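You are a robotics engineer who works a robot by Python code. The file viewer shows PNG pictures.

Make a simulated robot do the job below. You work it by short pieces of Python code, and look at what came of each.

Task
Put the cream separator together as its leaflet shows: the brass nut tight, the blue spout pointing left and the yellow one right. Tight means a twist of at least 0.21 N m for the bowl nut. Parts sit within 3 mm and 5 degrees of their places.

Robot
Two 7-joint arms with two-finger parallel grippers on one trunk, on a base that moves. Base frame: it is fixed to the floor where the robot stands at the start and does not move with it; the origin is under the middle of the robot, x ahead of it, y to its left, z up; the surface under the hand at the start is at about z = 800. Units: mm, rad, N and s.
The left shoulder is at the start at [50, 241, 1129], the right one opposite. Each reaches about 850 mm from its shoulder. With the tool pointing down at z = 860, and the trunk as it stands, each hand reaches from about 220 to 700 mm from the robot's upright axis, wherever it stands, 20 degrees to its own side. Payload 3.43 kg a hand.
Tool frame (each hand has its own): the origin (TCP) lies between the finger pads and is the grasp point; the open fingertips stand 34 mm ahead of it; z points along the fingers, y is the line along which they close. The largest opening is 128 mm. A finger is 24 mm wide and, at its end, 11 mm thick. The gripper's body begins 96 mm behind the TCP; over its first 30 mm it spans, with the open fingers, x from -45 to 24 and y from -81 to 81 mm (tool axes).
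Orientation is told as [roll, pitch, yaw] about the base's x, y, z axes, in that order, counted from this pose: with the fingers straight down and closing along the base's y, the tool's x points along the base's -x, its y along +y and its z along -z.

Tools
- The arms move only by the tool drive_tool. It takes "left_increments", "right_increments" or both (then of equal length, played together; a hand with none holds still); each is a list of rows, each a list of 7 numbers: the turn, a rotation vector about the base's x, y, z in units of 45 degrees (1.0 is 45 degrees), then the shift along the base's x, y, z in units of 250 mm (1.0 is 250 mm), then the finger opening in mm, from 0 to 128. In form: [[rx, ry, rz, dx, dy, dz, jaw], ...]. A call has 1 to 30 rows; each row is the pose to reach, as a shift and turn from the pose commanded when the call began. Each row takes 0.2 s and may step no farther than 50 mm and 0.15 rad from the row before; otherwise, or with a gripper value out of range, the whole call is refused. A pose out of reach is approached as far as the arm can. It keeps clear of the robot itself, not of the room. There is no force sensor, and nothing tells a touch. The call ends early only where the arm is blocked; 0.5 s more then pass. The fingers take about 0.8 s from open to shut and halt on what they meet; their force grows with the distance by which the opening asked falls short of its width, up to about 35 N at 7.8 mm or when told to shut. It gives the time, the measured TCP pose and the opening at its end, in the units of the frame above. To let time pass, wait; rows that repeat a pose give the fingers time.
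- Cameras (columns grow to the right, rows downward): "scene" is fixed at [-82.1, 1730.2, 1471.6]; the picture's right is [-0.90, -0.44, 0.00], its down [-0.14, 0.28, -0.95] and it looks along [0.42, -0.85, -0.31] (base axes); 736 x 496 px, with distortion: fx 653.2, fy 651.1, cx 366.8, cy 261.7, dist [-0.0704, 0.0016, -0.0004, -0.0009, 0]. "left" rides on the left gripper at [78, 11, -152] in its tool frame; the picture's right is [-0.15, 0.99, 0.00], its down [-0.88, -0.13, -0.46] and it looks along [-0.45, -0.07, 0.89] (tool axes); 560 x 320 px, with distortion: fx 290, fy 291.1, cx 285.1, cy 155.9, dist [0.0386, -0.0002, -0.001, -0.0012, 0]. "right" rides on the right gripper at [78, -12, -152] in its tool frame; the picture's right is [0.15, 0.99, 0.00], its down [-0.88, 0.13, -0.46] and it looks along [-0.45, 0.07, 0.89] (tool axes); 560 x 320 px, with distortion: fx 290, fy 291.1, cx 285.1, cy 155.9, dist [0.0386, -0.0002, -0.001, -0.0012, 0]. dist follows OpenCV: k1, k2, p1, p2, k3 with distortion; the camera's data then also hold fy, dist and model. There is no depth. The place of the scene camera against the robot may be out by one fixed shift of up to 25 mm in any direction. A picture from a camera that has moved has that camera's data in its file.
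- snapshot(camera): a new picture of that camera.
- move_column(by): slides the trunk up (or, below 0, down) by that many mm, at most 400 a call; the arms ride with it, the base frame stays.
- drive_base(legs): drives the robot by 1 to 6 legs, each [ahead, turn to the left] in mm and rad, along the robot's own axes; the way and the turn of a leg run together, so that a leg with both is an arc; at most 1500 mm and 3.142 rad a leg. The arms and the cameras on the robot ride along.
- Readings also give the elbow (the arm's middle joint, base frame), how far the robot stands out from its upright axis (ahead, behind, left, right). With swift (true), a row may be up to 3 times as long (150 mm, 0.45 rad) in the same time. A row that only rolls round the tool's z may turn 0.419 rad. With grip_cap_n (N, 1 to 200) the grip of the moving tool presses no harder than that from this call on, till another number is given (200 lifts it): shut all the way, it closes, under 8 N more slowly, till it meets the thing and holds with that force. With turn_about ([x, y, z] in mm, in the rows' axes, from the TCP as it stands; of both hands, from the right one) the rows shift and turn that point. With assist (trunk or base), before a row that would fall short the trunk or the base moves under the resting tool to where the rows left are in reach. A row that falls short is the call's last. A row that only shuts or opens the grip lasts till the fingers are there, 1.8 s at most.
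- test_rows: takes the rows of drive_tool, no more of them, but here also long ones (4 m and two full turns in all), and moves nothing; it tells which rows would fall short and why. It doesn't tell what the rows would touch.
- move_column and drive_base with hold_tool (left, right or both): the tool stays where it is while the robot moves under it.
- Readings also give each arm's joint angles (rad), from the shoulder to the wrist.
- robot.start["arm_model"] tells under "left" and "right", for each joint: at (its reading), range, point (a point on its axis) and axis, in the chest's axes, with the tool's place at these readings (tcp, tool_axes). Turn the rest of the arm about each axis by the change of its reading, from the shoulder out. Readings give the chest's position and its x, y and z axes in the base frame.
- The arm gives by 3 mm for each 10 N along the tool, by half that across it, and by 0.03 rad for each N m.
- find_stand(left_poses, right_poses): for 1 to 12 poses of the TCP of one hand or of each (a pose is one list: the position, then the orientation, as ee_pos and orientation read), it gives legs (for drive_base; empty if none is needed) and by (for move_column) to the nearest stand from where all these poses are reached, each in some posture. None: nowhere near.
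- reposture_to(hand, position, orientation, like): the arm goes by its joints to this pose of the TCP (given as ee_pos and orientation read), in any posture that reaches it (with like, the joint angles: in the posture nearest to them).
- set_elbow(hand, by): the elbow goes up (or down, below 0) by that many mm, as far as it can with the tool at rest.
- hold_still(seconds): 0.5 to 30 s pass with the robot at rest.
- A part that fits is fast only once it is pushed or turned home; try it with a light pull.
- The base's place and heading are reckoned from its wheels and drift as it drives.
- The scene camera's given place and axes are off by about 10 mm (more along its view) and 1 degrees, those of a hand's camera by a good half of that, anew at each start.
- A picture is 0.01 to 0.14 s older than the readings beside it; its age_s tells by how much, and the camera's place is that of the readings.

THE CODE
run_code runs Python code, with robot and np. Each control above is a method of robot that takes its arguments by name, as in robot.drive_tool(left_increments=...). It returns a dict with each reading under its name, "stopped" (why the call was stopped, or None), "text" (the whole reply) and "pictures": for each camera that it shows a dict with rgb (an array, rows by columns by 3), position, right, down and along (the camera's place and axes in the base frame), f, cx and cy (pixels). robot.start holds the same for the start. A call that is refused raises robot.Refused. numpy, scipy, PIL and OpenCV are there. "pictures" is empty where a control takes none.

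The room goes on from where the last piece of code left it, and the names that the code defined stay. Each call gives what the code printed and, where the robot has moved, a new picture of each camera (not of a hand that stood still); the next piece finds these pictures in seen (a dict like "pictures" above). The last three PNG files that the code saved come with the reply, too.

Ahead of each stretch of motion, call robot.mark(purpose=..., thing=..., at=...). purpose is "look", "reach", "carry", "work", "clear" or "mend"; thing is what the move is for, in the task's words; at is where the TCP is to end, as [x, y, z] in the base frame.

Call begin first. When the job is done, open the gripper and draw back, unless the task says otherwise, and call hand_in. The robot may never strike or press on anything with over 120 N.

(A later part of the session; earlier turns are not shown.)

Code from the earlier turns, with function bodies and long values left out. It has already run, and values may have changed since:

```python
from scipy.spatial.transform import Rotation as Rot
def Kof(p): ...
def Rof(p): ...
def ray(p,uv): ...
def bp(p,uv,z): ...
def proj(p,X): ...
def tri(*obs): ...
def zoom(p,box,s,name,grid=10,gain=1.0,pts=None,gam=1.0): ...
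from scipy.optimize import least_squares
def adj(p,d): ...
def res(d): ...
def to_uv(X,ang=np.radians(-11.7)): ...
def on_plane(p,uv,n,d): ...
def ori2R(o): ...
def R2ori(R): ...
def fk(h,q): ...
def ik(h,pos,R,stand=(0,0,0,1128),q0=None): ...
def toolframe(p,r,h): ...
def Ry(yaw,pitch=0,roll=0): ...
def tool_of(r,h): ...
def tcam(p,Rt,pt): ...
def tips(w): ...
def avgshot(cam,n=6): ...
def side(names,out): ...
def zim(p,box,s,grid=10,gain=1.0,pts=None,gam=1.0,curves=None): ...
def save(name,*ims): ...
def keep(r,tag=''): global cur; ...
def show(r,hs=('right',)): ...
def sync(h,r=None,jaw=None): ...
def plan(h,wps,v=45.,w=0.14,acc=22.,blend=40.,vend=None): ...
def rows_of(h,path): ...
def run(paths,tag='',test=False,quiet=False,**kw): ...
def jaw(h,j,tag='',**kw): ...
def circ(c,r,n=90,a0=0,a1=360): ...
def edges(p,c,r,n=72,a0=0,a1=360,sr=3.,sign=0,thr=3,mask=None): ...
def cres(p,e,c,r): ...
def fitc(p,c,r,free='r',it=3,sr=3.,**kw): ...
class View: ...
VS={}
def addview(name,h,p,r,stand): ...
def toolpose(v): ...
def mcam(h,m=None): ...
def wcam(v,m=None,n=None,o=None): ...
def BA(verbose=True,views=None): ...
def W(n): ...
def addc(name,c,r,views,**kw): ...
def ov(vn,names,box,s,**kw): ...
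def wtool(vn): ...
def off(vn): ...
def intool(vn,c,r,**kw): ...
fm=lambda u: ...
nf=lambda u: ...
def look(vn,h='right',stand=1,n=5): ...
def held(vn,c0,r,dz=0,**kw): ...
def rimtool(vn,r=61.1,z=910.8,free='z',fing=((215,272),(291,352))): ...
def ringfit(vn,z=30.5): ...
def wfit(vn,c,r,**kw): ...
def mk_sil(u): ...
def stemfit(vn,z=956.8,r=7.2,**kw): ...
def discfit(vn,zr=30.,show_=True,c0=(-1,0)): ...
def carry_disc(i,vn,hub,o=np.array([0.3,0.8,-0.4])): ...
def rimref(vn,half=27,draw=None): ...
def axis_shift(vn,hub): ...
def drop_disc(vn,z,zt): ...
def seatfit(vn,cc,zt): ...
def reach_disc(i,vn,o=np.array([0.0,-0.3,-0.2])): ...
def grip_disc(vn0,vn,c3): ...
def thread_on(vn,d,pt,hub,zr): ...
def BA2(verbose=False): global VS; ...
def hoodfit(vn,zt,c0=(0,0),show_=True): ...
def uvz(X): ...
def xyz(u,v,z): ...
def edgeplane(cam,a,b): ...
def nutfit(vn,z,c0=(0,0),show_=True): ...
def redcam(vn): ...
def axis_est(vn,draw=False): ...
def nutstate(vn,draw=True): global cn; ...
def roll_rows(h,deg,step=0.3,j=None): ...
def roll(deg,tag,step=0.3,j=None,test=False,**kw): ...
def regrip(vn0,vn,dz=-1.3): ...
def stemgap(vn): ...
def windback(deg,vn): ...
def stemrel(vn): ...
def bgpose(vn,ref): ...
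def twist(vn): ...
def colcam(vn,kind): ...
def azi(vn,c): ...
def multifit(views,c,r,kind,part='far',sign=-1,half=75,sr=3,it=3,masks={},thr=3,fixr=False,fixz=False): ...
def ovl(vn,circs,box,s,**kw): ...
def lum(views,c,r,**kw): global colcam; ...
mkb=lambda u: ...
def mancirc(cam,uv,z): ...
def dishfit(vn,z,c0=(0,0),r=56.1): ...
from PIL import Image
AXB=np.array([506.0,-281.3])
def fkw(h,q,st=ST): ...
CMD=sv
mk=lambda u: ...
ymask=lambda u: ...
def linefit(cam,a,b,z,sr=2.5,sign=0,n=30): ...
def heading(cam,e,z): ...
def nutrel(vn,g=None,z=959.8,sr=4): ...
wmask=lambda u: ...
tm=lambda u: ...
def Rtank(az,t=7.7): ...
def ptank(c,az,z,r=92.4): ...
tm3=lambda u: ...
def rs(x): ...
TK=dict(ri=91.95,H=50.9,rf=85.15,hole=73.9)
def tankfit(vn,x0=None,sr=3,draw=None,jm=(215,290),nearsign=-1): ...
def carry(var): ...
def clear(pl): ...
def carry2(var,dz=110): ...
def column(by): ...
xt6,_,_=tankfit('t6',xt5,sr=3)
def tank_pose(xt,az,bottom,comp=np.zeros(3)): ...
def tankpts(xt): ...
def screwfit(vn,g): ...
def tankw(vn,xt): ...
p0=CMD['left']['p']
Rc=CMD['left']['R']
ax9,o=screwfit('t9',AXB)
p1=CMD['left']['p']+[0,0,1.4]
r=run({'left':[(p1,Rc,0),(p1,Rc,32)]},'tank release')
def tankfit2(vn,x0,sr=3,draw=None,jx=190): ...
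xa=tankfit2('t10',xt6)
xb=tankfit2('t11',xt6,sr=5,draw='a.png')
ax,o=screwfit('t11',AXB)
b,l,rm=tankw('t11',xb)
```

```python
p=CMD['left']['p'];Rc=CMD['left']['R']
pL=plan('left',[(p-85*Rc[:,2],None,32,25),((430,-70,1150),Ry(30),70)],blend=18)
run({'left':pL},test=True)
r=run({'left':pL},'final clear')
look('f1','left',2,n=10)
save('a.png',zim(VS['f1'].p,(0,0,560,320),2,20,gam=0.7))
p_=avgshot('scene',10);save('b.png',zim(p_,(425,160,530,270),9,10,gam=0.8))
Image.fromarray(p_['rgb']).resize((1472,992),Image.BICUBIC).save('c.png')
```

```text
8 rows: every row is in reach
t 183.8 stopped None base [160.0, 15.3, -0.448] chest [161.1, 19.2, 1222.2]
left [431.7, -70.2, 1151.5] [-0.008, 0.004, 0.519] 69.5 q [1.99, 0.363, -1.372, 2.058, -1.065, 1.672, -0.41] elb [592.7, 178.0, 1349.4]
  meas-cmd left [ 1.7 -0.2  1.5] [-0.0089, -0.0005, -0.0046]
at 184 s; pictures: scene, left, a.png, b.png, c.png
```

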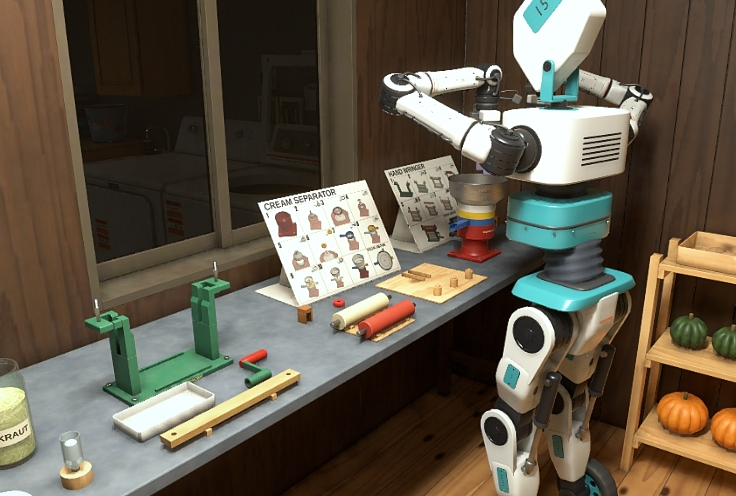

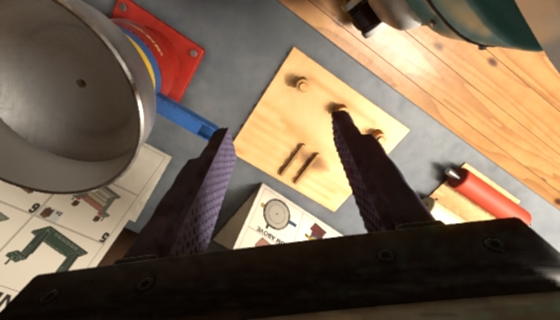

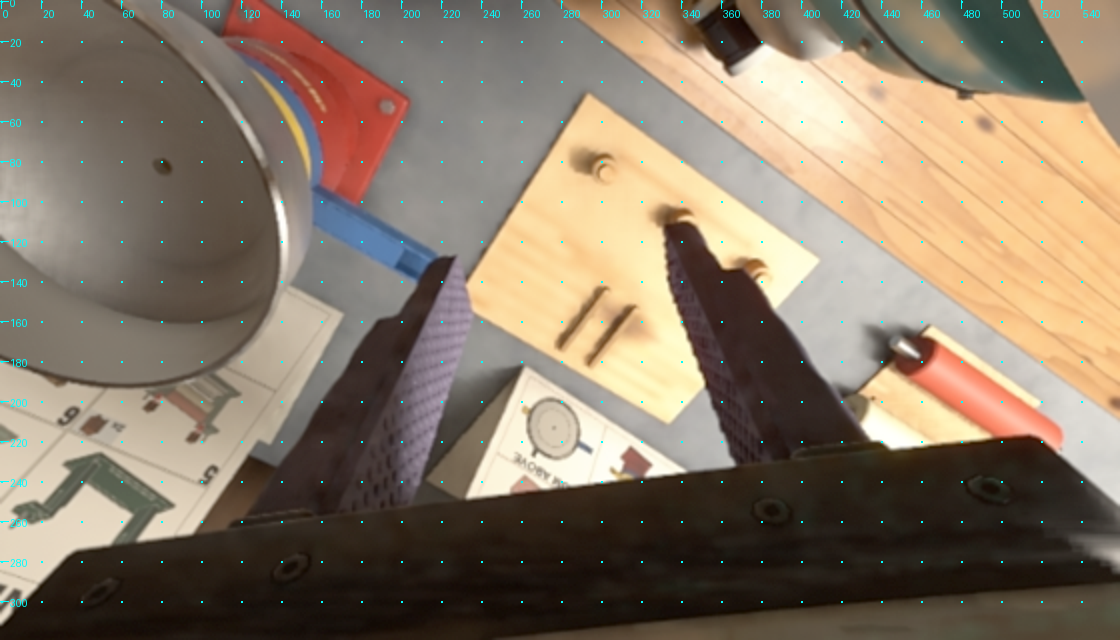

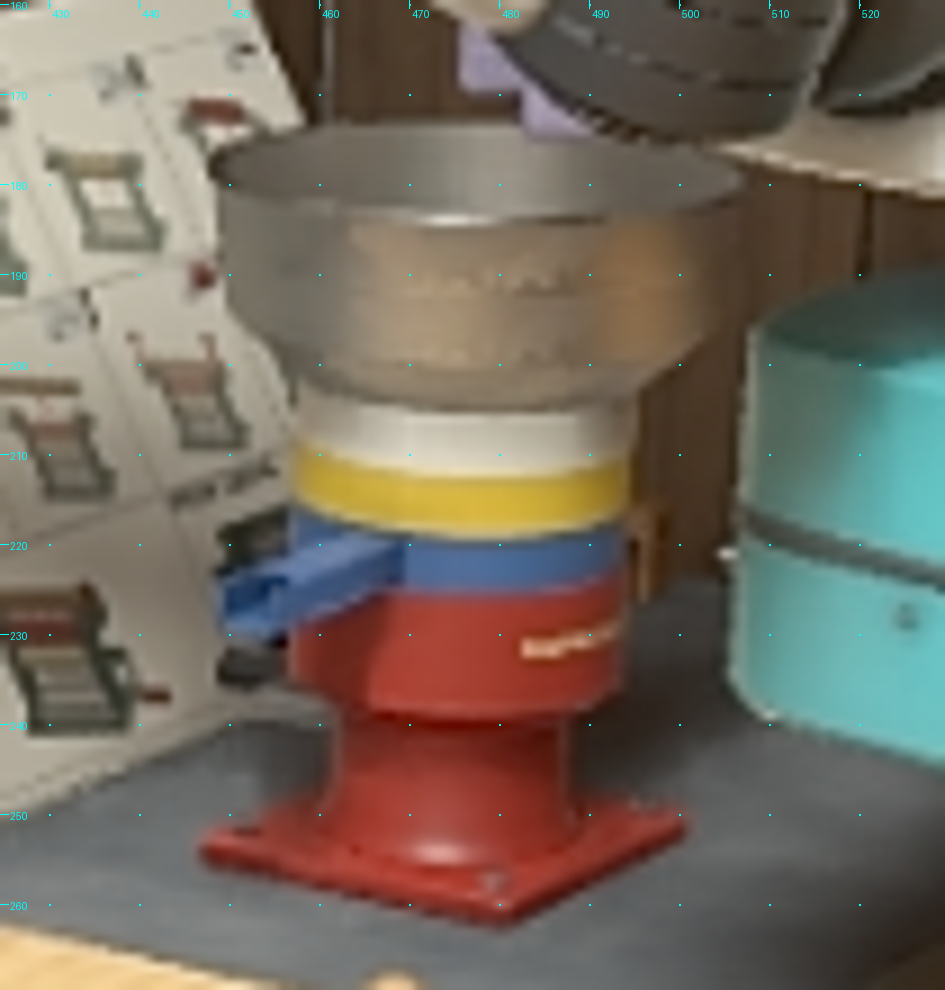

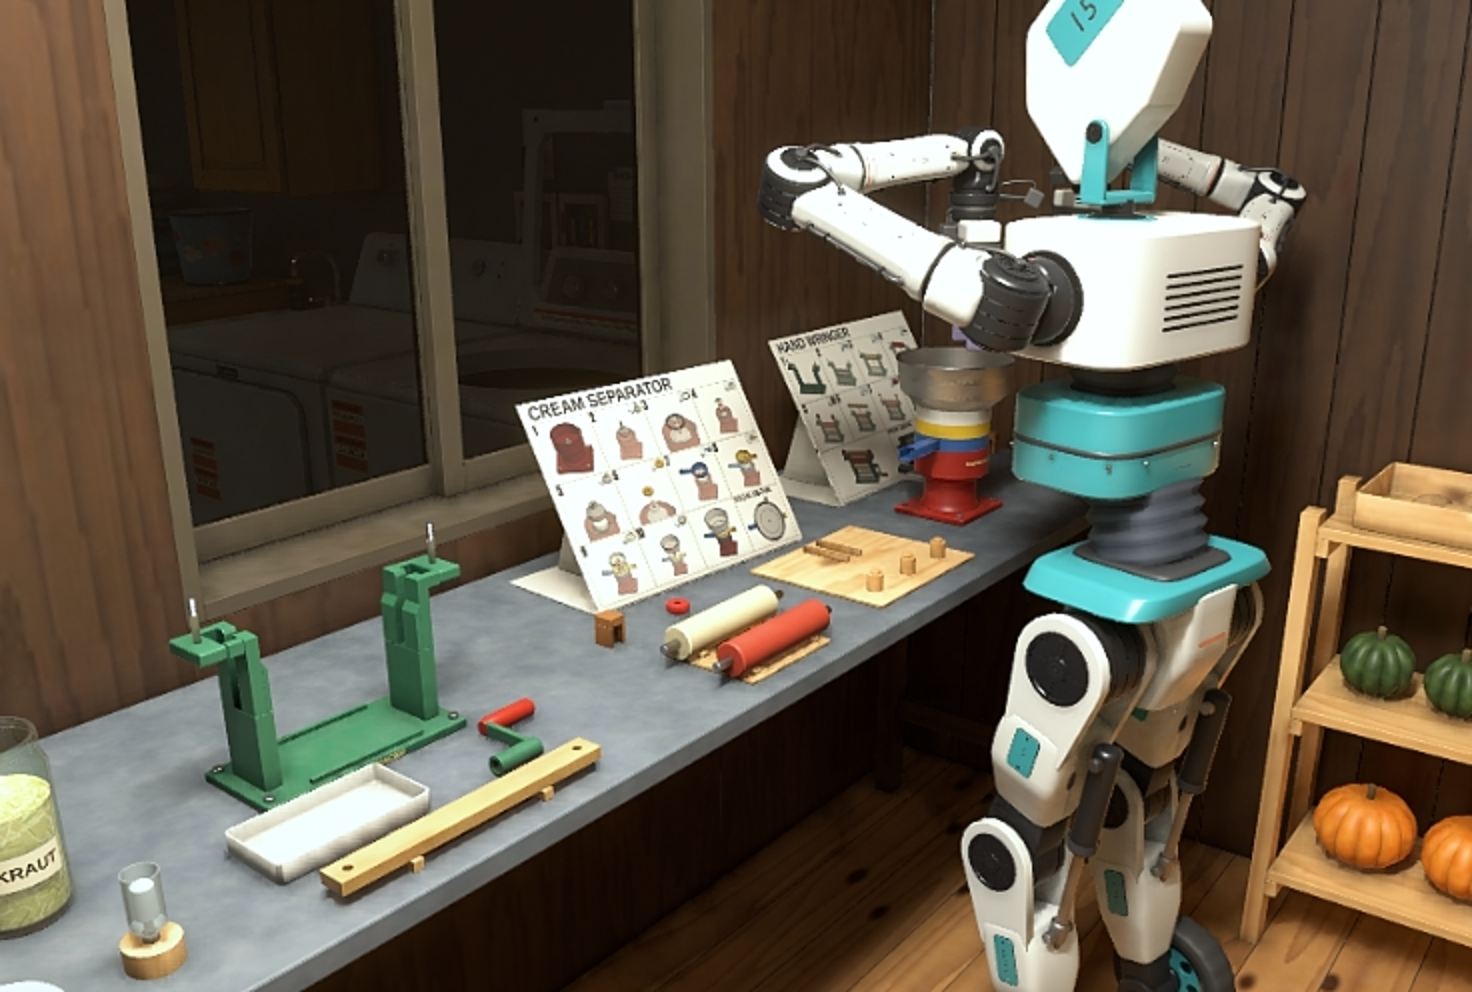

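```python
cam=W('f1')
e=linefit(cam,(158,113),(196,133.5),937,sr=2.5);print('blue edge',heading(cam,e,937))
s0=robot.start['pictures']['scene']['rgb'];p_=avgshot('scene',10)
a=s0.astype(float);b=p_['rgb'].astype(float);b*=np.median(a[300:,:450].mean(2))/np.median(b[300:,:450].mean(2))
d=np.clip(np.abs(a-b).mean(2)*4,0,255).astype(np.uint8)
save('a.png',Image.fromarray(s0),Image.fromarray(d).convert('RGB'))
save('b.png',zim(VS['f1'].p,(110,0,250,160),6,10,gam=0.7,pts=e))
```

```text
blue edge (np.float64(77.32259869326263), np.float64(0.24198548284855798))
at 184 s; pictures: a.png, b.png
```

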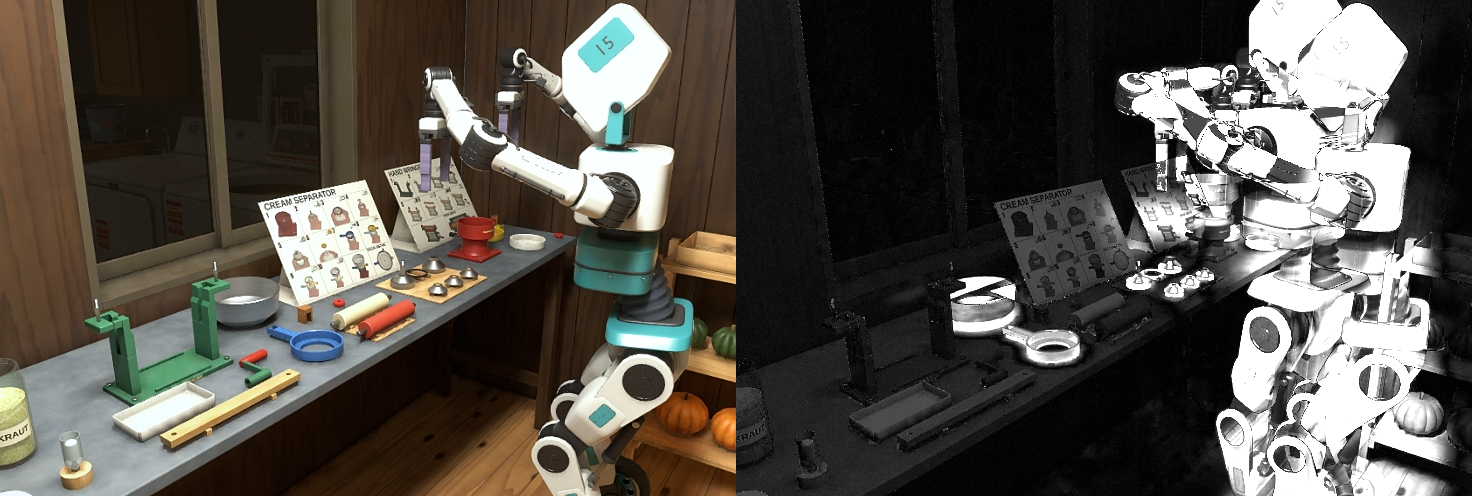

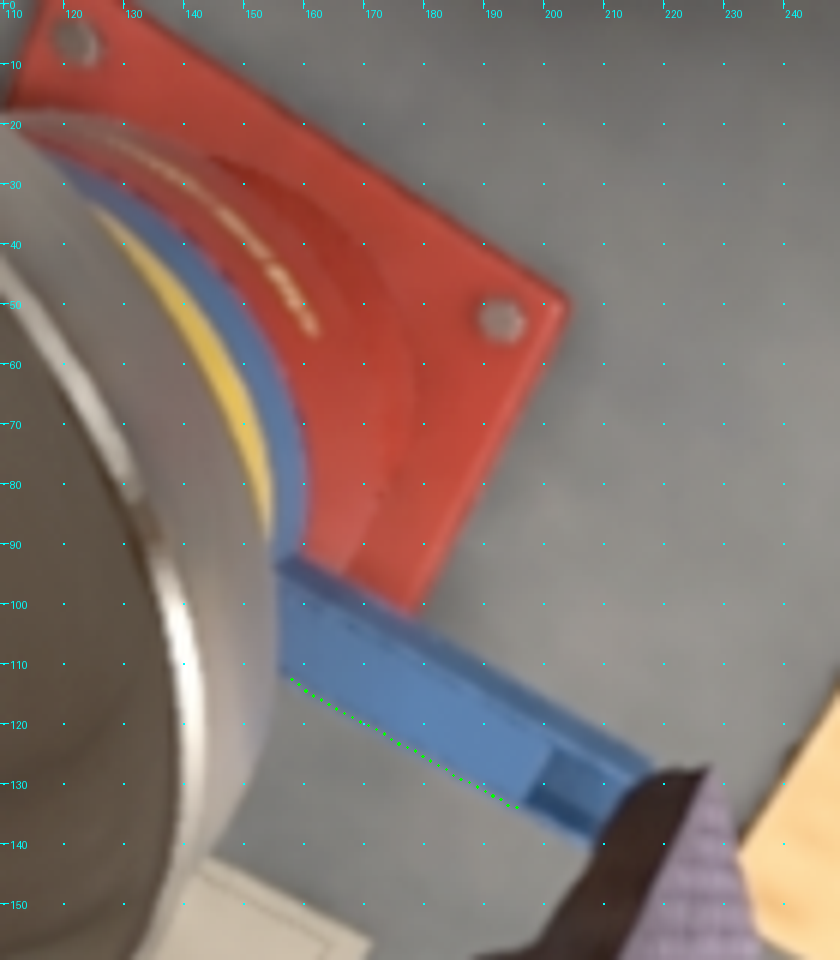

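Request:
hand_in()

```text
Handed in.
```

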